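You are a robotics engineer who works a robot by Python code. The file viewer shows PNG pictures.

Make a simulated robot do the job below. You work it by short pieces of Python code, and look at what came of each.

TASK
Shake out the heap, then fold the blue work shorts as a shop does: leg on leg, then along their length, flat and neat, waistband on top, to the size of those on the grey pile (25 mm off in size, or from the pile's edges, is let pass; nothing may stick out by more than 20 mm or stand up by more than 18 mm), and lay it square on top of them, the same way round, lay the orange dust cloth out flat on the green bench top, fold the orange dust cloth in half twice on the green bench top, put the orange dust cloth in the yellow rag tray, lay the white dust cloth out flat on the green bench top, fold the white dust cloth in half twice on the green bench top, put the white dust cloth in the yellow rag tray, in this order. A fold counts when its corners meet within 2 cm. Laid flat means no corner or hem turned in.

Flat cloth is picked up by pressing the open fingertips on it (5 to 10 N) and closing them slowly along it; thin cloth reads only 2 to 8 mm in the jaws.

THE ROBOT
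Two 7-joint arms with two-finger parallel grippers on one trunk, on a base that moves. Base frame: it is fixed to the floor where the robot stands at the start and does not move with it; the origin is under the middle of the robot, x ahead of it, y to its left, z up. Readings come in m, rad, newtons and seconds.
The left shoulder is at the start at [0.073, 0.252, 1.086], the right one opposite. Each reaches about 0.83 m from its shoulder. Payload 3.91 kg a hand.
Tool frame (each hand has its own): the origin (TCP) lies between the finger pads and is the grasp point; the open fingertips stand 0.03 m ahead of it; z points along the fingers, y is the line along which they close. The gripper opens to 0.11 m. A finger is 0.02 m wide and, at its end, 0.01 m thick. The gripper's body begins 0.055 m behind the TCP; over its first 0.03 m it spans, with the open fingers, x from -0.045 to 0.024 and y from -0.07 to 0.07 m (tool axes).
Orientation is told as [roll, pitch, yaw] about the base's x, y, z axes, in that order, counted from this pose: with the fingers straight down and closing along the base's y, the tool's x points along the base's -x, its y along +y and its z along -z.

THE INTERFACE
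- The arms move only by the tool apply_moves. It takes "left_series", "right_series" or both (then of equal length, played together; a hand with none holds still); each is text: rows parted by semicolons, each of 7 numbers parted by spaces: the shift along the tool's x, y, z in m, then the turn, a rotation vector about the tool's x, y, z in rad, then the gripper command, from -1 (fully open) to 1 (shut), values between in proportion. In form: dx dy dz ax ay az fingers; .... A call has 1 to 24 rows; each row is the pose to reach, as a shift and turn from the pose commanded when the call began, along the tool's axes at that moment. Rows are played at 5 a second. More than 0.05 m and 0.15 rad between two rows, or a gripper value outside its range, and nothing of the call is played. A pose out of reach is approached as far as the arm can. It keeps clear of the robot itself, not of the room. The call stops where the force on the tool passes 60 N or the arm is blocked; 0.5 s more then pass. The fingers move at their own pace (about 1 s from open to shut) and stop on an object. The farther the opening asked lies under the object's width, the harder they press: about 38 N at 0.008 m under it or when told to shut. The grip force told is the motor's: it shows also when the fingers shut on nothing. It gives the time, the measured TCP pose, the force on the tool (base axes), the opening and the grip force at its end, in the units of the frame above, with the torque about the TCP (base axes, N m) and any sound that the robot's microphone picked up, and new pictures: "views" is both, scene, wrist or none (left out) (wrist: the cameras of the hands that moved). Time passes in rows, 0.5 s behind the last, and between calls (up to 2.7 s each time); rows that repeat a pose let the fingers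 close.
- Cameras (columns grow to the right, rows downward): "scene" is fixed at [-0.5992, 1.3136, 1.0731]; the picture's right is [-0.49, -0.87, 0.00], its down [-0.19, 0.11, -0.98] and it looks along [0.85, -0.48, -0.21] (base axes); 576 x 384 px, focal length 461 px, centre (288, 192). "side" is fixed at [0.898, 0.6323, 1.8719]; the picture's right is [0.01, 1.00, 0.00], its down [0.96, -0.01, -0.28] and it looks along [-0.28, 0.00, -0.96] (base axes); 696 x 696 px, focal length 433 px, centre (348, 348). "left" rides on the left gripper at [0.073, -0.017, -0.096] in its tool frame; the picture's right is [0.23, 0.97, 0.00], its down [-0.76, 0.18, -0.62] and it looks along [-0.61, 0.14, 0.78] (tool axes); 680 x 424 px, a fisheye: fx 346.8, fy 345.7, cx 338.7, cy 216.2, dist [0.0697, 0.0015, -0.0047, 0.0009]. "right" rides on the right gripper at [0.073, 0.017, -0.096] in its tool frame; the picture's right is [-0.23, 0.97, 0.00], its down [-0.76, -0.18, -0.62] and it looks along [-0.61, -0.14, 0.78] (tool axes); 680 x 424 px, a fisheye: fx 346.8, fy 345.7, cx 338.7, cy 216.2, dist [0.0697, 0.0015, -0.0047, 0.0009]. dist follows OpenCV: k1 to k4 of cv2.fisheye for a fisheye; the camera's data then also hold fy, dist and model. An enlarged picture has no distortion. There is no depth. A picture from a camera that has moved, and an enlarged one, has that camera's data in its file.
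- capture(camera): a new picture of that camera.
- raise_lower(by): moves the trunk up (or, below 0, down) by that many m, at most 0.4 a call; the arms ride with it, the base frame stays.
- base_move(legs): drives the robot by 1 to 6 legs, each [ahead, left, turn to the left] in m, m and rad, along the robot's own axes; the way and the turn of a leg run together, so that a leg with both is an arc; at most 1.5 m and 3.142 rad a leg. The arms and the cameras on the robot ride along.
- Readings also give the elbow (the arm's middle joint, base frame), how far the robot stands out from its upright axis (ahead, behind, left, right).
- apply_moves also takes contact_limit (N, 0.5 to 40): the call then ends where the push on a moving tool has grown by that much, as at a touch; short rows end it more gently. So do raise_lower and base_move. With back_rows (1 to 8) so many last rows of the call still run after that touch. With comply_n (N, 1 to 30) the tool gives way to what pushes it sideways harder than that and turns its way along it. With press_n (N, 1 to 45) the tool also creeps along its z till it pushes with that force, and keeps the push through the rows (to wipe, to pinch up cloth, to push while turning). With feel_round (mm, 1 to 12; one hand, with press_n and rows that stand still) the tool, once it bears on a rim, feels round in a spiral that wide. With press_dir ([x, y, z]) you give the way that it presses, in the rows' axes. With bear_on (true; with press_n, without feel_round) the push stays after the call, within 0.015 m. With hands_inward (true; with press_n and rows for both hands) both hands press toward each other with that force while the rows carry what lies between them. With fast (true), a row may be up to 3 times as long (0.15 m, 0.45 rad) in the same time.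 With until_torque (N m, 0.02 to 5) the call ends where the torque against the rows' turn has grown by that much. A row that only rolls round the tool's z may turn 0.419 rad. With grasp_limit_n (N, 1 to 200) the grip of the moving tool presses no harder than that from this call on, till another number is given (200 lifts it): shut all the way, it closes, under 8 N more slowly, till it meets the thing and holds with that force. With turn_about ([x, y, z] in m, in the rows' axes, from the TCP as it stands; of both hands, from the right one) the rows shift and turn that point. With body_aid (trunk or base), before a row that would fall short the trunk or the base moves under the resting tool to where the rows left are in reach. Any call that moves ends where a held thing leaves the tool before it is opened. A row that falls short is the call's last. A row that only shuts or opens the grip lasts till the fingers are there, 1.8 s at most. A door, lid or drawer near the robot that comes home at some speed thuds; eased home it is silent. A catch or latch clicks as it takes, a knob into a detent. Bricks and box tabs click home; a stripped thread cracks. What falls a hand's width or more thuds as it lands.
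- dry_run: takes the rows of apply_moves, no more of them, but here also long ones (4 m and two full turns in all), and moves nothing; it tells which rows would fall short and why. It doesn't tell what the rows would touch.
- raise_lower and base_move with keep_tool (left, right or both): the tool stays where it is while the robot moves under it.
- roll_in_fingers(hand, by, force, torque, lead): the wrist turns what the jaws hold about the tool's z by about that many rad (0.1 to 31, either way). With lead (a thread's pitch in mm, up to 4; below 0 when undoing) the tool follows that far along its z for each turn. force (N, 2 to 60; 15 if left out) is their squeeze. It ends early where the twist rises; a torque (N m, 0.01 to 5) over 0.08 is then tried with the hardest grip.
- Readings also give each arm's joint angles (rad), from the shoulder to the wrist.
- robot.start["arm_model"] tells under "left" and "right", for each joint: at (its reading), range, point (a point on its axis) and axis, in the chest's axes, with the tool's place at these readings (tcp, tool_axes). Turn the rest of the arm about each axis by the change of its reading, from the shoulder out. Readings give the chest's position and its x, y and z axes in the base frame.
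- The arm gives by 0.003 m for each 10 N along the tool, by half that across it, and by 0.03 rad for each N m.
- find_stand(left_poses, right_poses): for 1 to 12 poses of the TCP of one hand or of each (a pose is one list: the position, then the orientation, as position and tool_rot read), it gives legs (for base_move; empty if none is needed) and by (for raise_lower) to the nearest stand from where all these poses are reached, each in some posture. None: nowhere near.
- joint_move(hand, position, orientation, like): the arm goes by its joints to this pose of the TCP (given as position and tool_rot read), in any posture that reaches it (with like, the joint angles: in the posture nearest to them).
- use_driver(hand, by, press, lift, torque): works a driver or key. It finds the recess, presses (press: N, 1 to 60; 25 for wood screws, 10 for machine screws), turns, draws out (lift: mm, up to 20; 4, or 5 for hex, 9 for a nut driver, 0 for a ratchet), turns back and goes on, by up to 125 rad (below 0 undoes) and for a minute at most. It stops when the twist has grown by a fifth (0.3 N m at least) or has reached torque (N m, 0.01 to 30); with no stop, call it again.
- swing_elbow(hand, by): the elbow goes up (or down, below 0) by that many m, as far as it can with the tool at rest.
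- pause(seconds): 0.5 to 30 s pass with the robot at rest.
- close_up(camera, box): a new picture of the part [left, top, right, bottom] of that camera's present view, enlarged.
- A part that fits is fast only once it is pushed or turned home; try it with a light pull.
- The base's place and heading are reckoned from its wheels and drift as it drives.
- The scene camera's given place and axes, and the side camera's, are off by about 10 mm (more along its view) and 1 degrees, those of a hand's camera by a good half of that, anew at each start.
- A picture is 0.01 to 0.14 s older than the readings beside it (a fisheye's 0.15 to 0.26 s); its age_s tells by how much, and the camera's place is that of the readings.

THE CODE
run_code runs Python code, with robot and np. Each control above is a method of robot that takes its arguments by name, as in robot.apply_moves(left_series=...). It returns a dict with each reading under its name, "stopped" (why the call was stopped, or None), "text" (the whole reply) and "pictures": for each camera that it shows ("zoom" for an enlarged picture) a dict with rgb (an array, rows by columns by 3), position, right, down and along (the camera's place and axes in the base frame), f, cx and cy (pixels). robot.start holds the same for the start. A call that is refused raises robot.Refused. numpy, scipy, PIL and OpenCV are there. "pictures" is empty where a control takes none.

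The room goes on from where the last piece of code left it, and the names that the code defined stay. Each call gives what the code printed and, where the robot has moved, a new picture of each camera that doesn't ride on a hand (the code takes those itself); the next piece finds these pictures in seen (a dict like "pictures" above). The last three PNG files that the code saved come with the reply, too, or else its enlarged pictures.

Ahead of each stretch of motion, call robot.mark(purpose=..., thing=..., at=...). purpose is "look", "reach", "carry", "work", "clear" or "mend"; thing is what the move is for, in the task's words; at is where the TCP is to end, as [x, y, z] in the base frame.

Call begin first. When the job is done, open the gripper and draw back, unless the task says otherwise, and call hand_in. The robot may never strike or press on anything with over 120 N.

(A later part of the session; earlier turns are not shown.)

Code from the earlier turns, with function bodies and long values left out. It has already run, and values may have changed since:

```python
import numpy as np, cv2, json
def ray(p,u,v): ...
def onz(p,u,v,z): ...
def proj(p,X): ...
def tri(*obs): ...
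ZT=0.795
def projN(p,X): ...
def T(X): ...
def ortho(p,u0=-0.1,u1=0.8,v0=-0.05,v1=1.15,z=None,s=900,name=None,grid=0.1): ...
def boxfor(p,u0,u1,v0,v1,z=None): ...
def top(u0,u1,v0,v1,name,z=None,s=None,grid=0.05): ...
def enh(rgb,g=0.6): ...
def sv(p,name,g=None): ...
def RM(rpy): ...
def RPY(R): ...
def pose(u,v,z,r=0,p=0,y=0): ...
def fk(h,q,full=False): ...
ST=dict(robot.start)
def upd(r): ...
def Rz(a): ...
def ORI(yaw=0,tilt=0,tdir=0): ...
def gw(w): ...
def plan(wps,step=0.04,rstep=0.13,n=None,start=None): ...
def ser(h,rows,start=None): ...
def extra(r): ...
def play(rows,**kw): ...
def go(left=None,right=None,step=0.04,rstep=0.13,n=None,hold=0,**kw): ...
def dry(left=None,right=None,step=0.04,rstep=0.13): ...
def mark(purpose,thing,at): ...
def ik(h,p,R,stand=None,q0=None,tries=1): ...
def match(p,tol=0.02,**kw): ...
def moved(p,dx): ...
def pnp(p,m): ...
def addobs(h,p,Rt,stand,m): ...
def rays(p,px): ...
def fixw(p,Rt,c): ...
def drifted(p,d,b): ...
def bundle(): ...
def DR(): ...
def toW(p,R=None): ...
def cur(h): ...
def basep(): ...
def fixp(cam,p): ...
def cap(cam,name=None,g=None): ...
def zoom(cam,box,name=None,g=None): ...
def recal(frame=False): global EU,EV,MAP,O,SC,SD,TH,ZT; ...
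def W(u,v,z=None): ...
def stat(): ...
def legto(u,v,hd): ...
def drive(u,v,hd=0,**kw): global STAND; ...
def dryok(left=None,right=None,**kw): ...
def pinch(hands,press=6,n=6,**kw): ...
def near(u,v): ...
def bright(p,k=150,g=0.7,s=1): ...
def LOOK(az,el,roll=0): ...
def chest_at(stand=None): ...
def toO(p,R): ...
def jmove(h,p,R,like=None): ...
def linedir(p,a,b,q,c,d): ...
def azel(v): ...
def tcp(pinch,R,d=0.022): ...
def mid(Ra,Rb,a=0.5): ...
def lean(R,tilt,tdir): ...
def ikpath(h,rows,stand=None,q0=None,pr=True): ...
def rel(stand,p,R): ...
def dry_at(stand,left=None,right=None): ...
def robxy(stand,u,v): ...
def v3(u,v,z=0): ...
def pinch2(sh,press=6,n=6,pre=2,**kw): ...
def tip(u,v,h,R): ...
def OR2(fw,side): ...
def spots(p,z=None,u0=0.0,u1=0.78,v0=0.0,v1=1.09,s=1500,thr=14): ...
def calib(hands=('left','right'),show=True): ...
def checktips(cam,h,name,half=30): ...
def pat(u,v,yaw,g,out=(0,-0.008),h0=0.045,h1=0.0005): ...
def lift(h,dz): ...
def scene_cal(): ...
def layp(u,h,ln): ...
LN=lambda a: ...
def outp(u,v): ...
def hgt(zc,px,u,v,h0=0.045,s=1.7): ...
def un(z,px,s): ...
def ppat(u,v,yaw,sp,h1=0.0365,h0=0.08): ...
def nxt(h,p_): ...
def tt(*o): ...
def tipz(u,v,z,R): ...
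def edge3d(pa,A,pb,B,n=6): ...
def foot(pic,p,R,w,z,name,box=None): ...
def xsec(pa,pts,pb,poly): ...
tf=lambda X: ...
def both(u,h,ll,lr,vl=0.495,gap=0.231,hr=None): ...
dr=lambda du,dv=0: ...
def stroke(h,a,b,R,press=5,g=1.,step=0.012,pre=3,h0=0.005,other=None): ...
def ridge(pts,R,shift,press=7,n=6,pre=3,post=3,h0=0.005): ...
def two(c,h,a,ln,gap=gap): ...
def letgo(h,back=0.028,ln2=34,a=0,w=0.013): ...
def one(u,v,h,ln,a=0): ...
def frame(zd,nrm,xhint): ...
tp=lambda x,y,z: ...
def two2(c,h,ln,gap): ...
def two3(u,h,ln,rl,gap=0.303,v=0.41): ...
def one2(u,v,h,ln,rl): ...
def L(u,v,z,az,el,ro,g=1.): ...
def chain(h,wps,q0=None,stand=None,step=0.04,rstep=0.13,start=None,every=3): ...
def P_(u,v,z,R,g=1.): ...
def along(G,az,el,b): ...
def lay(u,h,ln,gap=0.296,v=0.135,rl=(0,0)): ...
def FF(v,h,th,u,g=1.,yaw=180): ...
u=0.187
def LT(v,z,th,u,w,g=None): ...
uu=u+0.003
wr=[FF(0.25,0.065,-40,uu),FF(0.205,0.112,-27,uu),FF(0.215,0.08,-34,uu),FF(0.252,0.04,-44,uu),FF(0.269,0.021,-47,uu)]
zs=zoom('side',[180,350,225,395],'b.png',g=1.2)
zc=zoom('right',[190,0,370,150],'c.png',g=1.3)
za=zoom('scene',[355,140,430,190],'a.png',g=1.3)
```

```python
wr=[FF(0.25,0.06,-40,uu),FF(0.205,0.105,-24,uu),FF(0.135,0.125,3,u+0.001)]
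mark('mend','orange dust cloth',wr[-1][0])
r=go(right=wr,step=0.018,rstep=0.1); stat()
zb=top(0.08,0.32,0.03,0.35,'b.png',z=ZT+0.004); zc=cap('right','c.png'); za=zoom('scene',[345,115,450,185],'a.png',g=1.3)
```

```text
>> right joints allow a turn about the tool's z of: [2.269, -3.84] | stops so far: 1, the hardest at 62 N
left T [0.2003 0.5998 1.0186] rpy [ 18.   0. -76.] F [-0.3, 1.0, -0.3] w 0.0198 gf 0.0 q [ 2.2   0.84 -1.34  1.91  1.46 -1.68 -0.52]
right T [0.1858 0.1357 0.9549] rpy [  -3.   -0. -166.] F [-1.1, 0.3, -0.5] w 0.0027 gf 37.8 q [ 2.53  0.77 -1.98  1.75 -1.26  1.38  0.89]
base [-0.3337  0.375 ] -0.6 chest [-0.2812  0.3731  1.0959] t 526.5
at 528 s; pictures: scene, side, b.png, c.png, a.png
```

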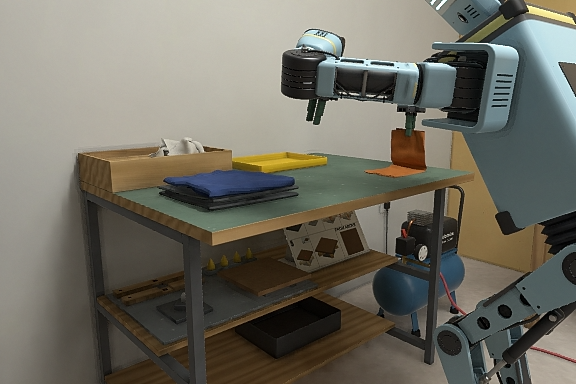

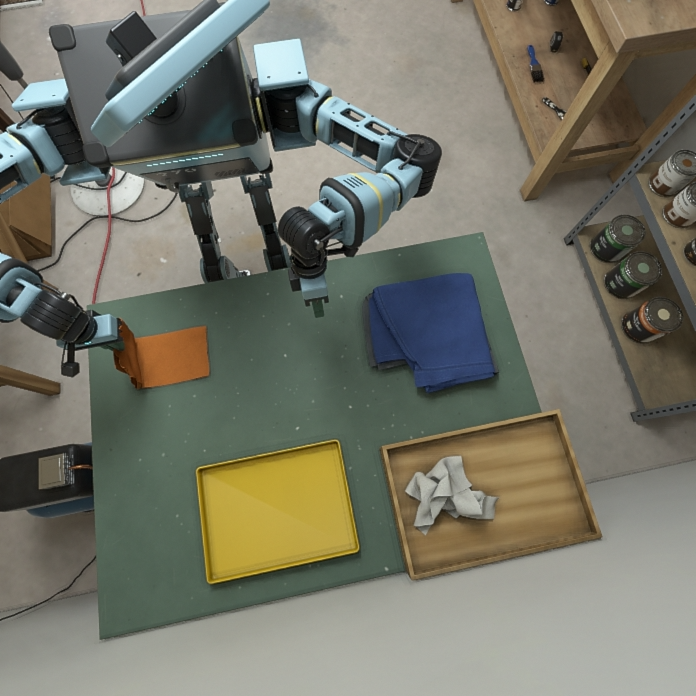

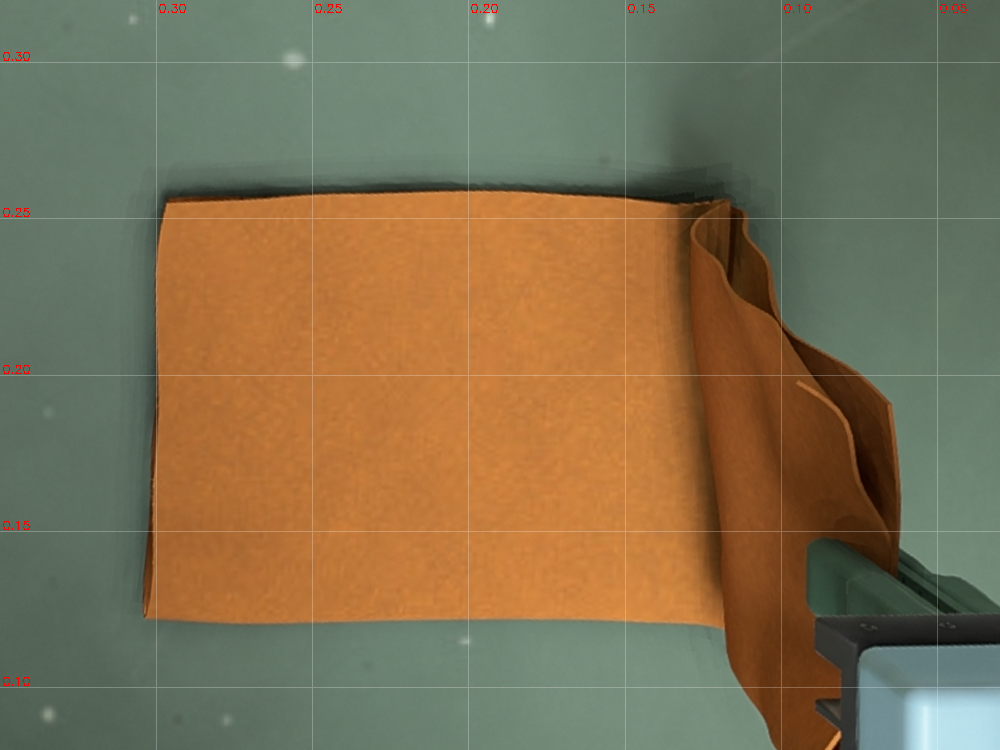

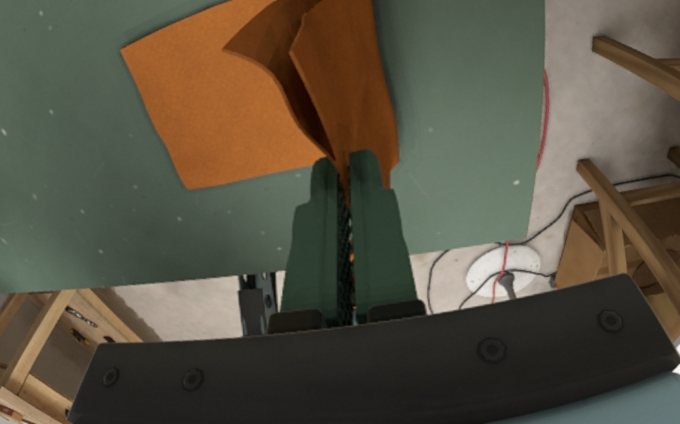

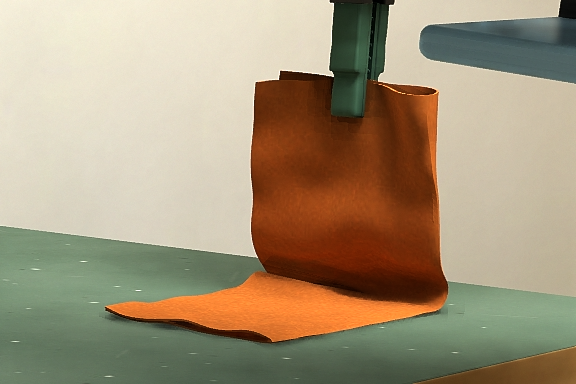

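```python
wr=[FF(0.20,0.087,-23,u+0.002),FF(0.246,0.045,-39,u+0.003),FF(0.269,0.022,-46,u+0.003)]
mark('work','orange dust cloth',wr[-1][0])
r=go(right=wr,step=0.016,rstep=0.1); stat()
zs=zoom('side',[135,315,235,400],'b.png',g=1.2); zc=zoom('right',[190,0,370,150],'c.png',g=1.3); za=zoom('scene',[355,140,430,190],'a.png',g=1.3)
```

```text
>> right joints allow a turn about the tool's z of: [1.745, -4.189] | stops so far: 1, the hardest at 62 N
left T [0.2004 0.5997 1.0186] rpy [ 18.   0. -76.] F [-0.4, 0.1, -1.2] w 0.0198 gf 0.0 q [ 2.2   0.84 -1.34  1.91  1.45 -1.68 -0.52]
right T [0.191  0.2891 0.8447] rpy [  46.    0. -166.] F [-0.3, -0.7, 0.0] w 0.0027 gf 37.9 q [ 2.28 -0.15 -2.23  1.2  -1.41  1.76  1.21]
base [-0.3337  0.3751] -0.6 chest [-0.282   0.3722  1.0997] t 530.8
at 531 s; pictures: scene, side, b.png, c.png, a.png
```

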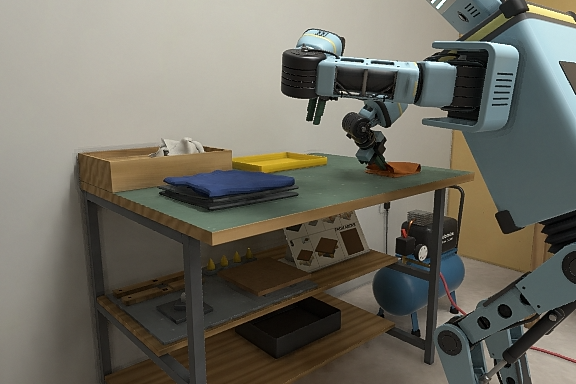

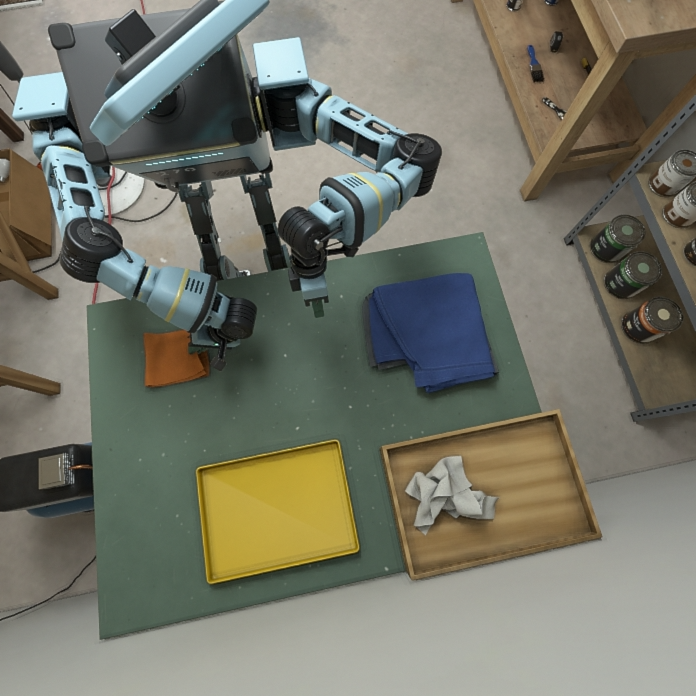

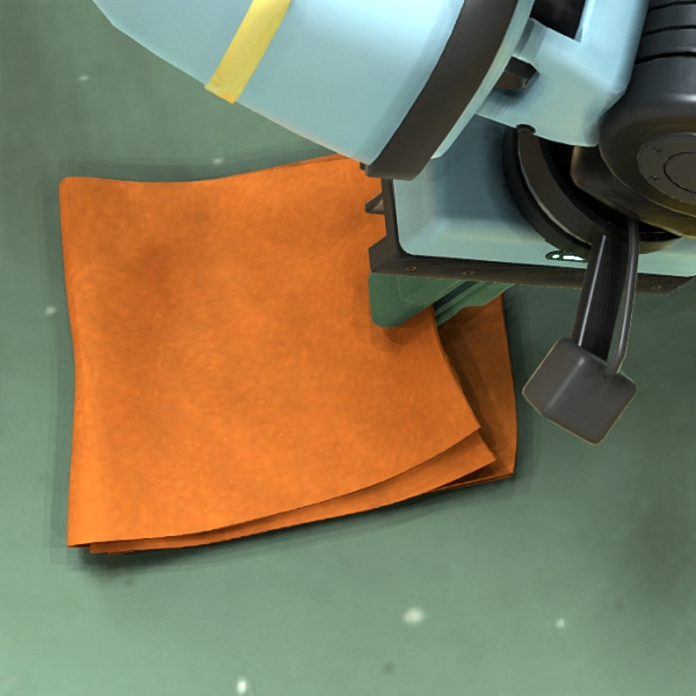

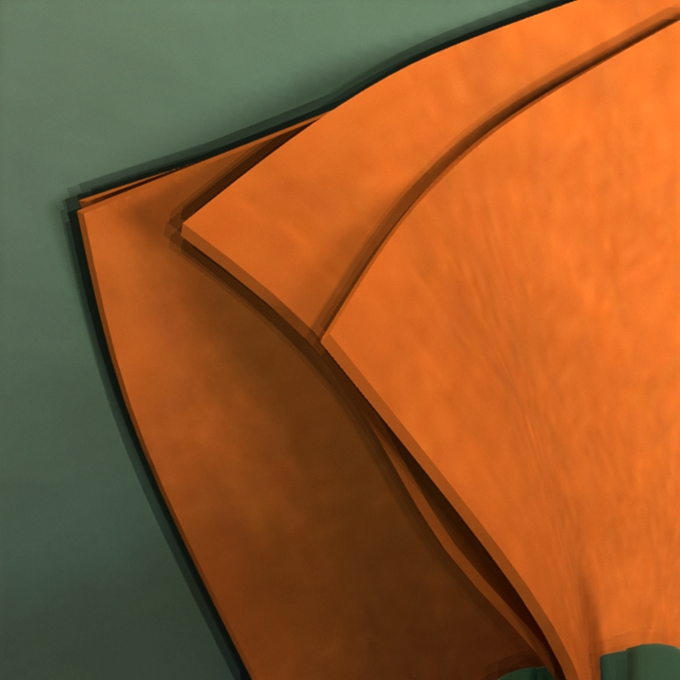

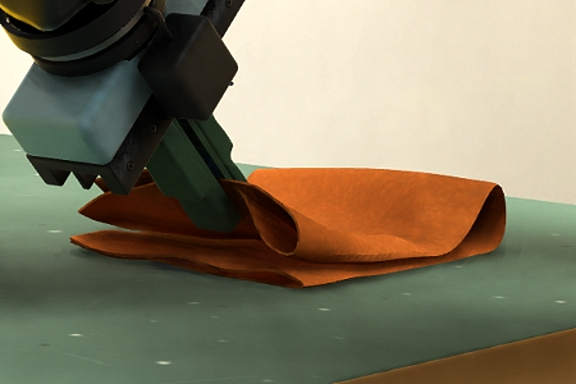

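```python
for a,b in (((513,476),(80,200)),((496,461),(183,229)),((480,428),(324,339))): print(tt((zs,*a),(zc,*b)))
uu=u+0.003
wr=[FF(0.270,0.023,-46,uu,gw(0.013)),FF(0.286,0.025,-46,uu,gw(0.015)),FF(0.308,0.032,-40,uu,gw(0.016)),FF(0.325,0.06,-28,uu,gw(0.016))]
mark('clear','orange dust cloth',wr[-1][0])
r=go(right=wr,step=0.011,rstep=0.09); stat()
zs=zoom('side',[135,315,235,400],'b.png',g=1.2); zc=cap('right','c.png'); za=zoom('scene',[355,140,430,190],'a.png',g=1.3)
```

```text
(array([0.2569, 0.2968, 0.8036]), array([0.0006, 0.0006]))
(array([0.2533, 0.2944, 0.8149]), array([0.0005, 0.0005]))
(array([0.2445, 0.2942, 0.8301]), array([0.0004, 0.0004]))
>> right joints allow a turn about the tool's z of: [1.745, -4.189] | stops so far: 1, the hardest at 62 N
left T [0.2004 0.5996 1.0187] rpy [ 18.   0. -76.] F [-0.4, 0.8, 0.1] w 0.0198 gf 0.1 q [ 2.2   0.85 -1.34  1.91  1.45 -1.68 -0.52]
right T [0.1908 0.3389 0.8872] rpy [  28.    0. -167.] F [0.0, 0.8, -0.2] w 0.0159 gf 0.1 q [ 2.37 -0.09 -2.07  1.26 -1.31  1.64  1.22]
base [-0.3337  0.375 ] -0.6 chest [-0.2805  0.3728  1.0984] t 532.6
at 533 s; pictures: scene, side, b.png, c.png, a.png
```

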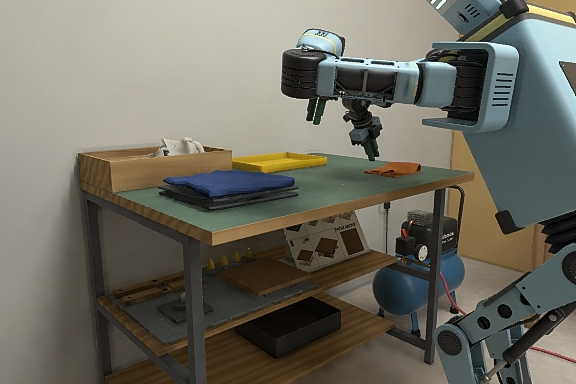

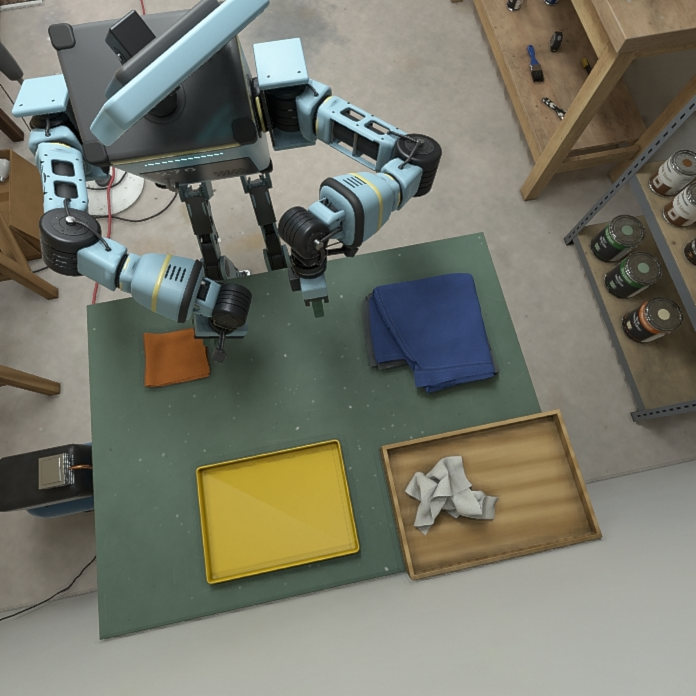

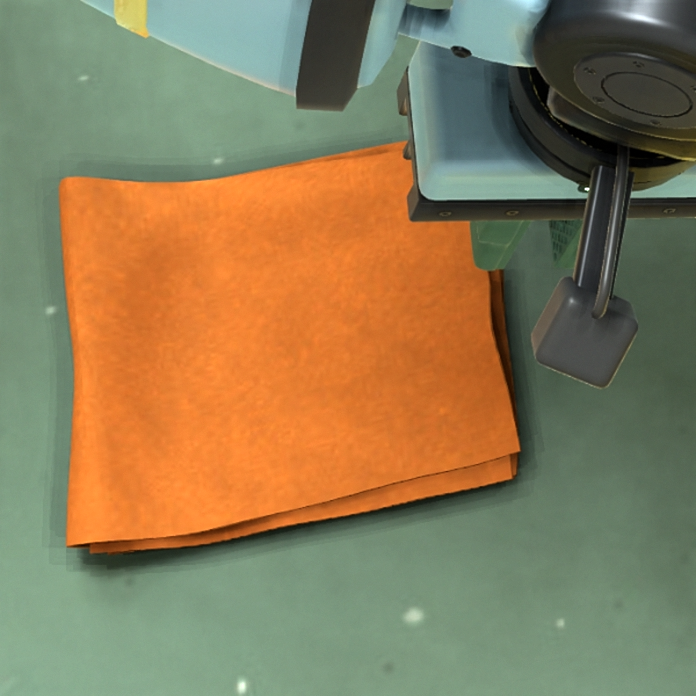

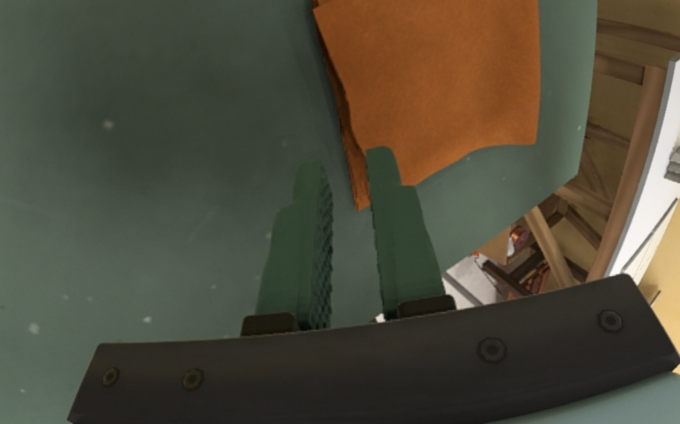

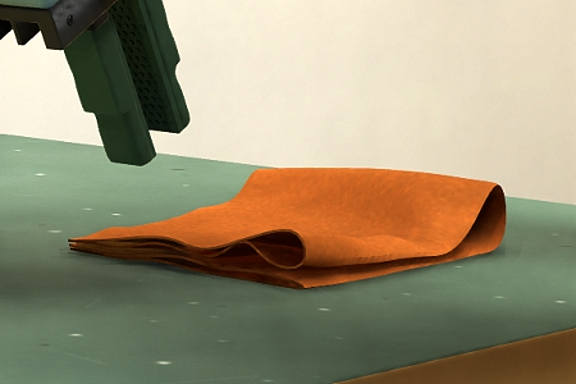

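```python
Rv=ORI(180); ud=0.189
wr=[FF(0.27,0.075,-12,ud,gw(0.016)),FF(0.205,0.05,0,ud,gw(0.016)),FF(0.203,0.014,0,ud,gw(0.016))]
mark('reach','orange dust cloth',wr[-1][0])
r=go(right=wr,step=0.022,rstep=0.1)
mark('carry','orange dust cloth',tip(ud,0.163,0.008,Rv))
r=stroke('right',np.array([ud,0.203]),np.array([ud,0.163]),Rv,press=4,g=gw(0.016),step=0.008,pre=3,h0=0.012); stat()
zs=zoom('side',[115,315,225,400],'b.png',g=1.2); za=zoom('scene',[365,140,440,190],'a.png',g=1.3)
```

```text
>> right joints allow a turn about the tool's z of: [1.92, -4.014] | stops so far: 1, the hardest at 62 N
>> right joints allow a turn about the tool's z of: [1.92, -4.014] | stops so far: 1, the hardest at 62 N
left T [0.2002 0.6    1.0186] rpy [ 18.   0. -76.] F [0.1, 0.1, -0.5] w 0.0198 gf 0.1 q [ 2.19  0.85 -1.35  1.91  1.45 -1.67 -0.52]
right T [0.1885 0.1647 0.8344] rpy [  -0.    0. -166.] F [-0.6, 1.1, 4.2] w 0.0159 gf 0.0 q [ 2.29  0.65 -2.04  1.72 -1.46  1.2   1.  ]
base [-0.3337  0.375 ] -0.6 chest [-0.2824  0.3728  1.1009] t 537.1
at 537 s; pictures: scene, side, b.png, a.png
```

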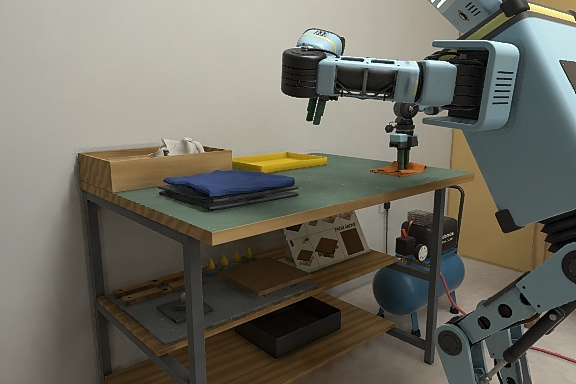

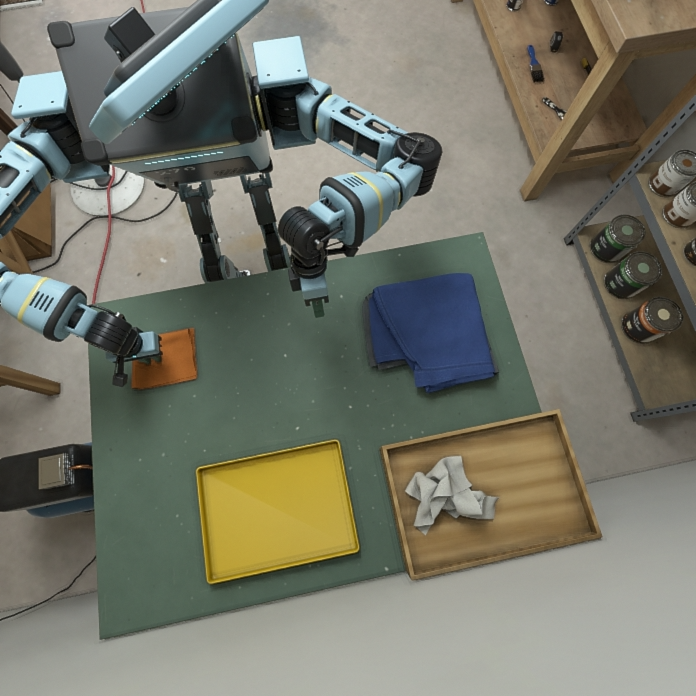

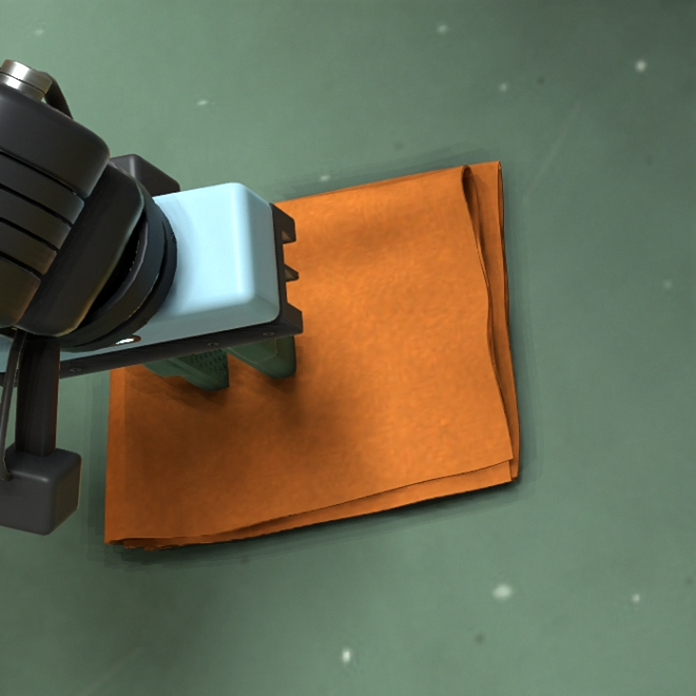

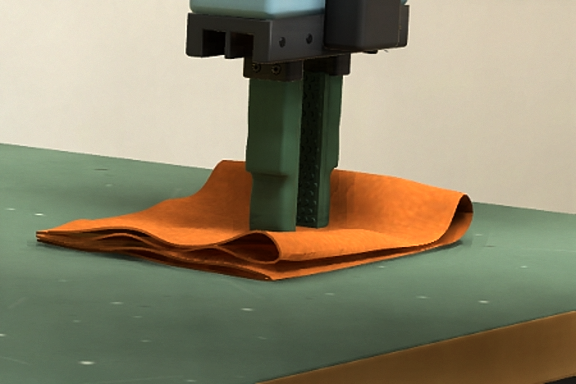

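```python
def corners_px(box,name):
    return zoom('side',box,name,g=1.2)
z1=zoom('side',[175,362,205,392],'a.png',g=1.2)
mark('carry','orange dust cloth',tip(ud,0.123,0.004,Rv))
r=stroke('right',np.array([ud,0.164]),np.array([ud,0.123]),Rv,press=5,g=gw(0.016),step=0.008,pre=1,h0=0.004); stat()
z2=zoom('side',[160,365,190,395],'b.png',g=1.2)
```

```text
>> right joints allow a turn about the tool's z of: [2.094, -3.84] | stops so far: 1, the hardest at 62 N
left T [0.2    0.6001 1.0187] rpy [ 18.   0. -76.] F [0.3, 0.2, 0.4] w 0.0198 gf 0.1 q [ 2.19  0.85 -1.35  1.91  1.45 -1.67 -0.52]
right T [0.1893 0.1226 0.8339] rpy [  -0.    0. -166.] F [0.1, 2.2, 5.5] w 0.0159 gf 0.1 q [ 2.3   0.75 -2.05  1.73 -1.48  1.21  0.92]
base [-0.3337  0.3751] -0.6 chest [-0.2825  0.3729  1.1009] t 538.9
at 539 s; pictures: scene, side, a.png, b.png
```

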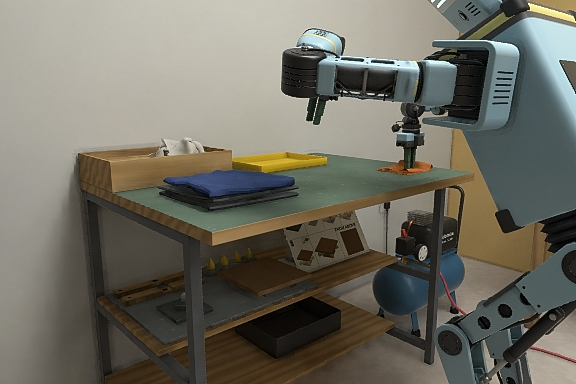

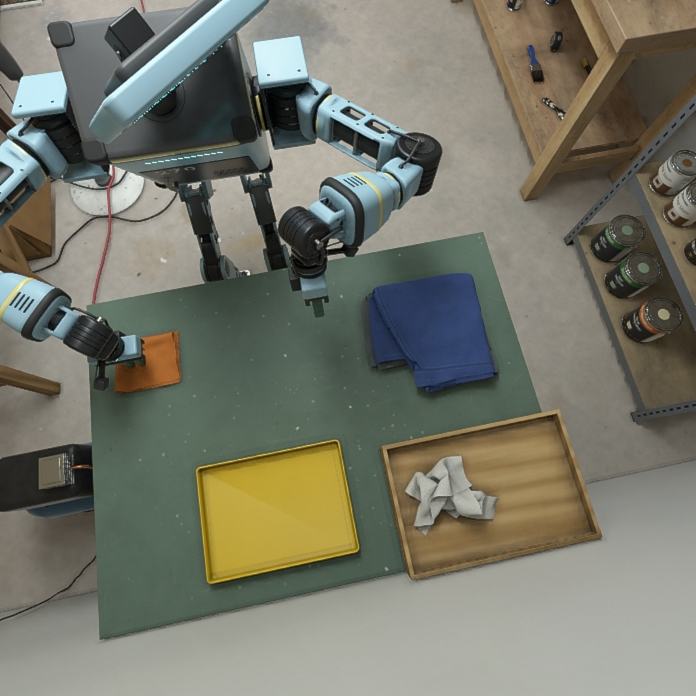

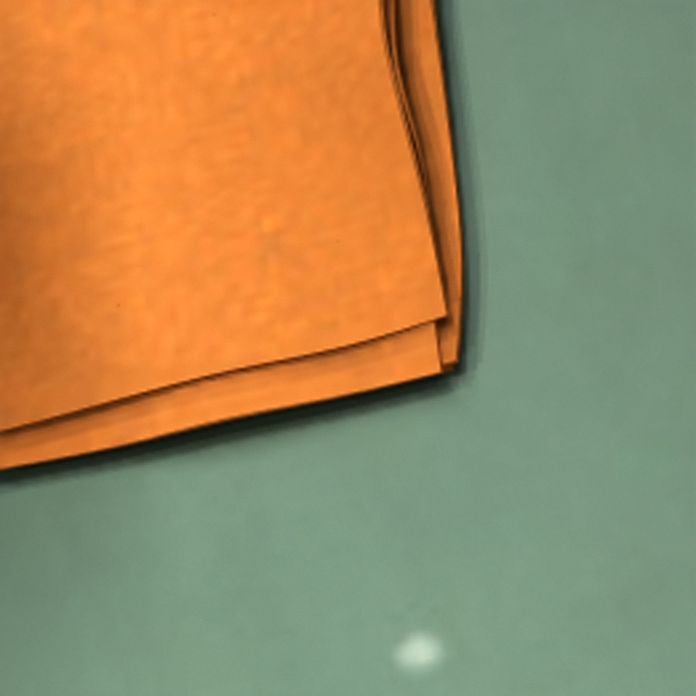

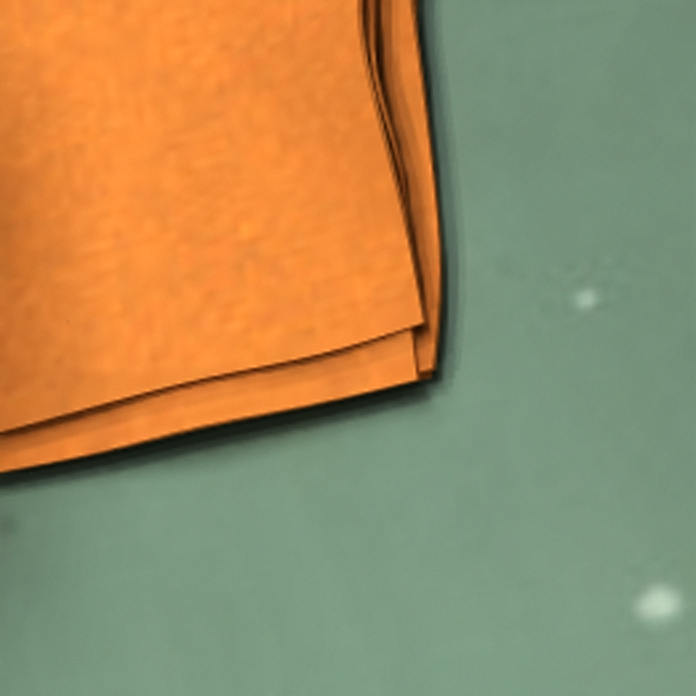

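```python
mark('carry','orange dust cloth',tip(ud,0.018,0.004,Rv))
r=stroke('right',np.array([ud,0.1226]),np.array([ud,0.018]),Rv,press=5,g=gw(0.016),step=0.012,pre=1,h0=0.004)
wr=[FF(0.018,0.03,3,ud,gw(0.016)),FF(0.0,0.065,22,ud,gw(0.02)),FF(-0.06,0.06,52,ud,gw(0.045)),FF(-0.07,0.012,74,ud,gw(0.058))]
ok,t=dryok(right=wr); print(t)
if ok:
    mark('reach','orange dust cloth',wr[-1][0])
    r=go(right=wr,step=0.022,rstep=0.12); stat()
zb=top(0.08,0.32,-0.12,0.20,'b.png',z=ZT+0.006); zc=cap('right','c.png'); za=zoom('scene',[385,135,475,195],'a.png',g=1.3)
```

```text
>> right joints allow a turn about the tool's z of: [2.269, -3.665] | stops so far: 1, the hardest at 62 N
every row is in reach
>> right joints allow a turn about the tool's z of: [3.491, -2.443] | stops so far: 1, the hardest at 62 N
left T [0.2004 0.5998 1.0188] rpy [ 18.   0. -76.] F [0.1, 0.1, 1.4] w 0.0198 gf 0.0 q [ 2.2   0.84 -1.34  1.91  1.45 -1.68 -0.52]
right T [ 0.1865 -0.0992  0.8193] rpy [ -74.   -0. -166.] F [0.1, -0.1, -0.1] w 0.0579 gf 0.0 q [ 1.68  0.76 -1.66  0.21 -0.21  2.   -0.58]
base [-0.3337  0.3751] -0.6 chest [-0.2806  0.3727  1.0979] t 544.8
at 545 s; pictures: scene, side, b.png, c.png, a.png
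```

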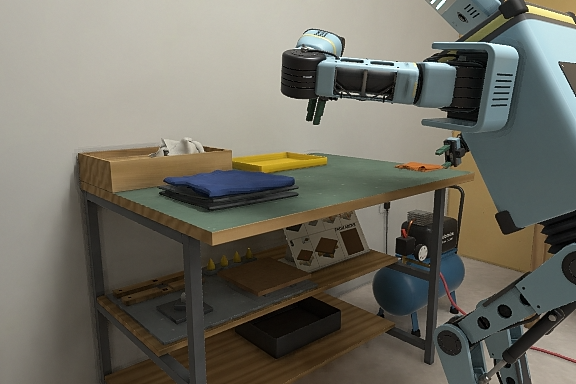

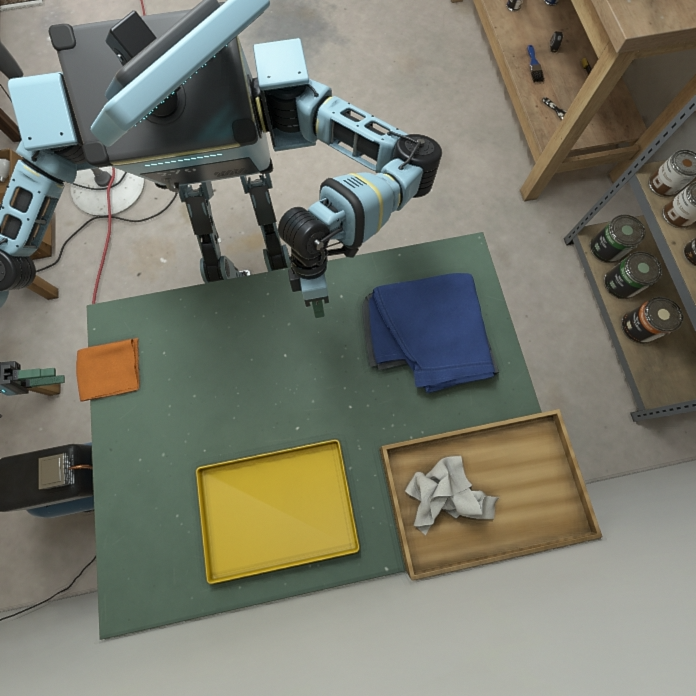

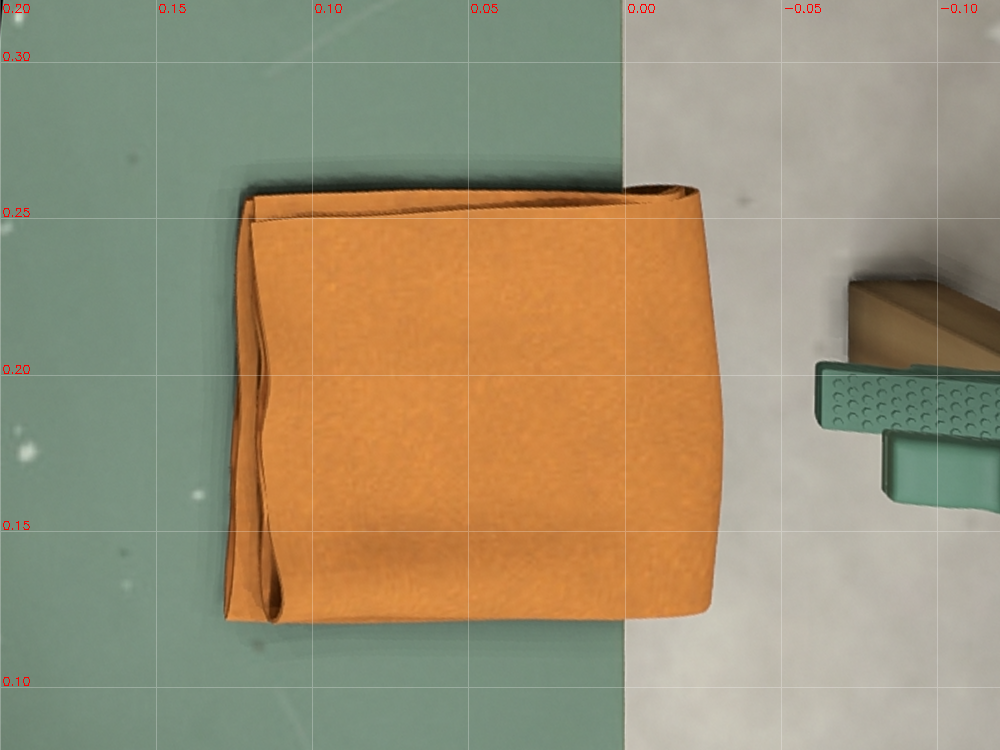

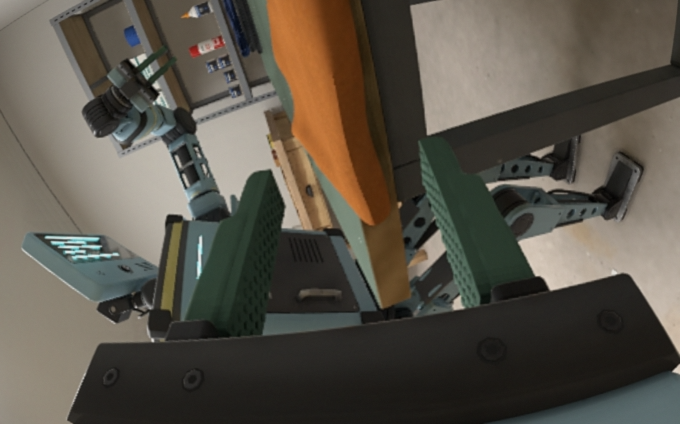

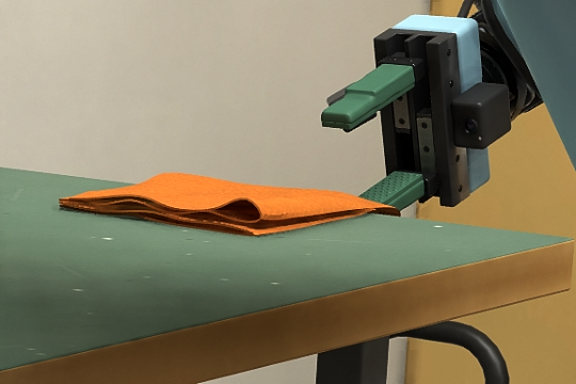

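```python
zc=zoom('right',[250,0,450,250],'c.png',g=1.3); zs=zoom('side',[55,335,145,410],'b.png',g=1.1)
for z in (0.795,0.79,0.785,0.78):
    print(z,[np.round(projN(zc,W(uq,-0.024,z))) for uq in (0.22,0.189,0.15)])
```

```text
0.795 [array([300., 206.]), array([334., 360.]), array([368., 512.])]
0.79 [array([324., 198.]), array([356., 353.]), array([387., 505.])]
0.785 [array([349., 190.]), array([378., 345.]), array([407., 498.])]
0.78 [array([374., 182.]), array([400., 337.]), array([426., 491.])]
at 545 s; pictures: c.png, b.png
```

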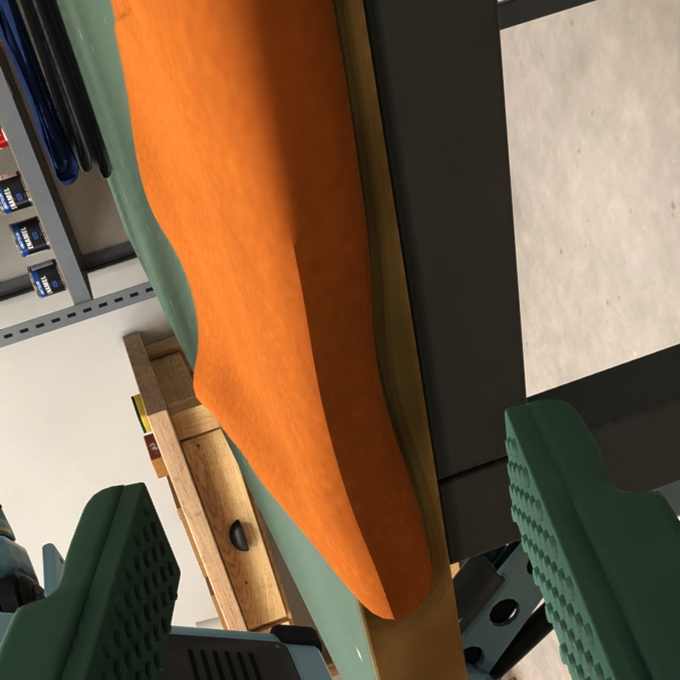

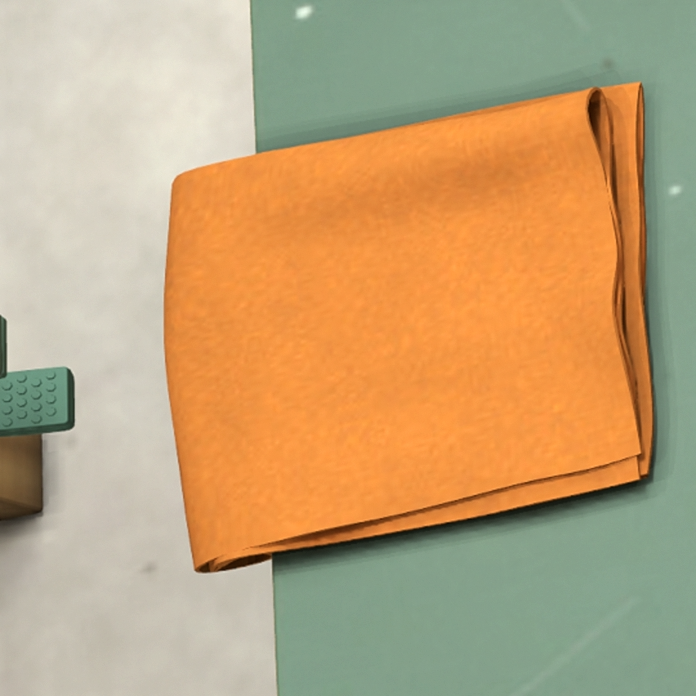

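```python
ug=0.191
wr=[LT(-0.045,0.776,77,ug,0.054),LT(-0.0105,0.776,79,ug,0.05)]
ok,t=dryok(right=wr); print(t)
if ok:
    mark('reach','orange dust cloth',wr[-1][0])
    r=go(right=wr,step=0.014,rstep=0.08)
    r=go(right=[LT(-0.0085,0.801,79,ug,0.044)],step=0.007,contact_limit=10); stat()
    zc=zoom('right',[230,60,480,300],'c.png',g=1.3); zs=zoom('side',[55,335,145,410],'b.png',g=1.1); za=zoom('scene',[385,135,475,195],'a.png',g=1.3)
```

```text
every row is in reach
>> right joints allow a turn about the tool's z of: [3.665, -2.618] | stops so far: 1, the hardest at 62 N
>> right joints allow a turn about the tool's z of: [3.665, -2.618] | stops so far: 1, the hardest at 62 N
left T [0.2005 0.5999 1.0185] rpy [ 18.   0. -76.] F [0.1, 0.5, -0.1] w 0.0198 gf 0.1 q [ 2.2   0.85 -1.34  1.91  1.45 -1.68 -0.52]
right T [ 0.1918 -0.0338  0.8299] rpy [ -79.   -0. -166.] F [-0.4, -0.2, 0.3] w 0.0434 gf 0.0 q [ 1.67  0.96 -1.6   0.8  -0.16  1.66 -0.48]
base [-0.3337  0.375 ] -0.6 chest [-0.2804  0.3723  1.0991] t 547.8
at 548 s; pictures: scene, side, c.png, b.png, a.png
```

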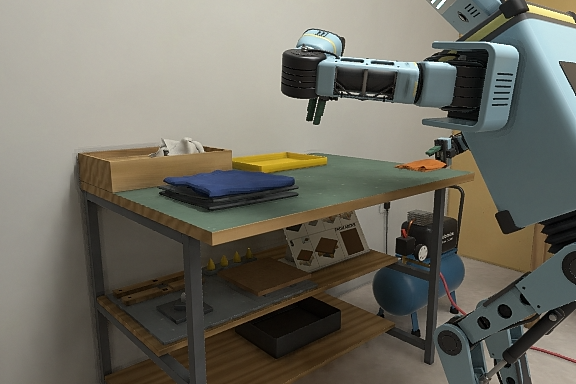

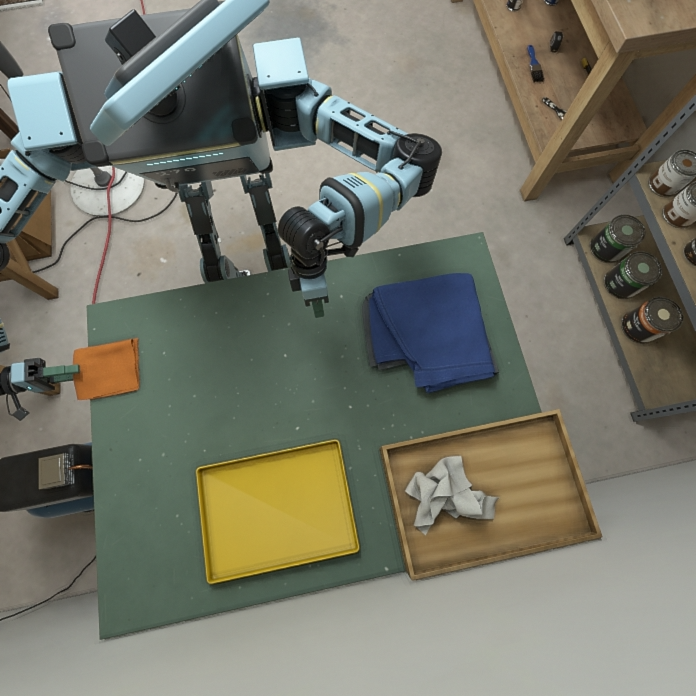

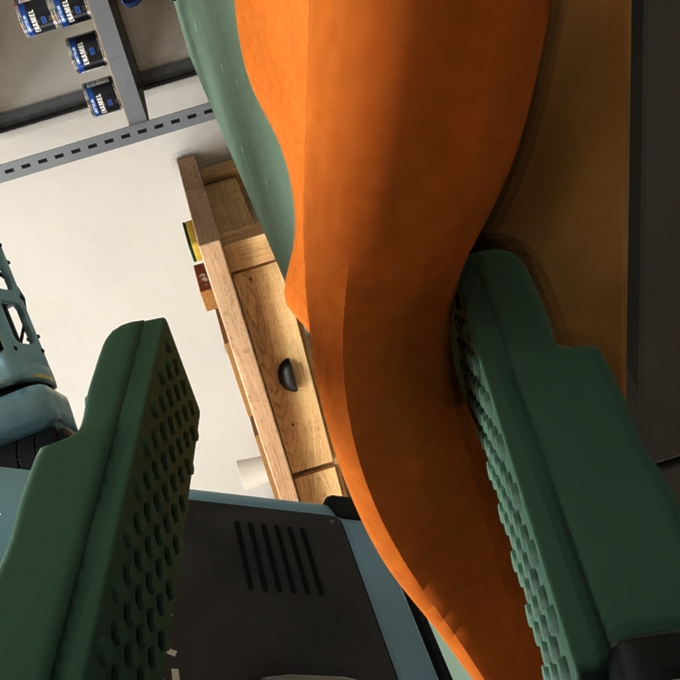

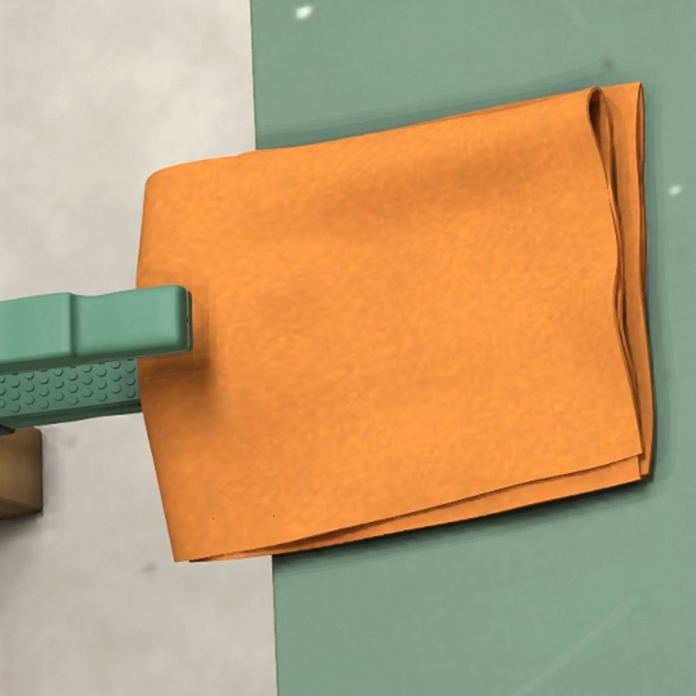

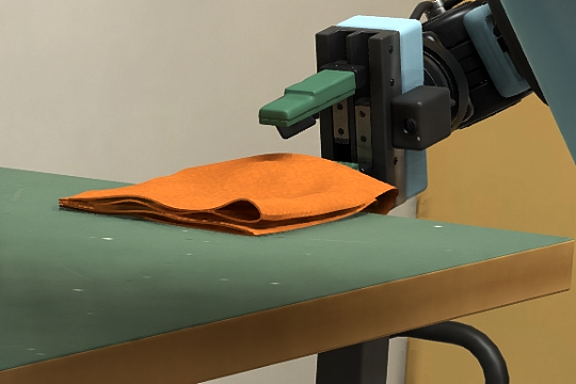

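```python
e1=FF(-0.0045,0.017,79,ug,gw(0.03)); e2=FF(-0.0045,0.014,79,ug,1.)
mark('carry','orange dust cloth',e2[0])
r=play({'right':[e1,e2,e2]}); print(ST['right_gripper_width'],ST['right_grasp_force'])
Rc=lean(ORI(-90),20,0)
wr=[FF(0.008,0.06,60,ug),FF(0.05,0.13,32,ug),(tip(0.22,0.10,0.19,ORI(-150,14,60)),ORI(-150,14,60),1.),(tip(0.32,0.15,0.21,Rc),Rc,1.)]
ok,t=dryok(right=wr); print(t)
if ok and ST['right_gripper_width']>0.002:
    mark('carry','orange dust cloth',wr[-1][0])
    r=go(right=wr,step=0.022,rstep=0.11)
stat()
za=zoom('scene',[340,85,430,165],'a.png',g=1.3); zc=cap('right','c.png'); zs=zoom('side',[60,330,180,430],'b.png',g=1.1)
```

```text
>> right joints allow a turn about the tool's z of: [3.665, -2.618] | stops so far: 1, the hardest at 62 N
0.0142 38.2
every row is in reach
>> right joints allow a turn about the tool's z of: [3.84, -2.094] | stops so far: 1, the hardest at 62 N
left T [0.2004 0.5997 1.0184] rpy [ 18.   0. -76.] F [-0.9, 0.0, -0.8] w 0.0198 gf 0.1 q [ 2.19  0.84 -1.34  1.91  1.45 -1.68 -0.52]
right T [0.3075 0.1501 1.0393] rpy [ 20.   0. -76.] F [0.1, 0.0, -0.2] w 0.0043 gf 37.9 q [ 2.49  0.6  -1.79  1.41 -1.51  1.37 -0.77]
base [-0.3337  0.375 ] -0.6 chest [-0.2805  0.3722  1.0992] t 553.9
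at 555 s; pictures: scene, side, a.png, c.png, b.png
```

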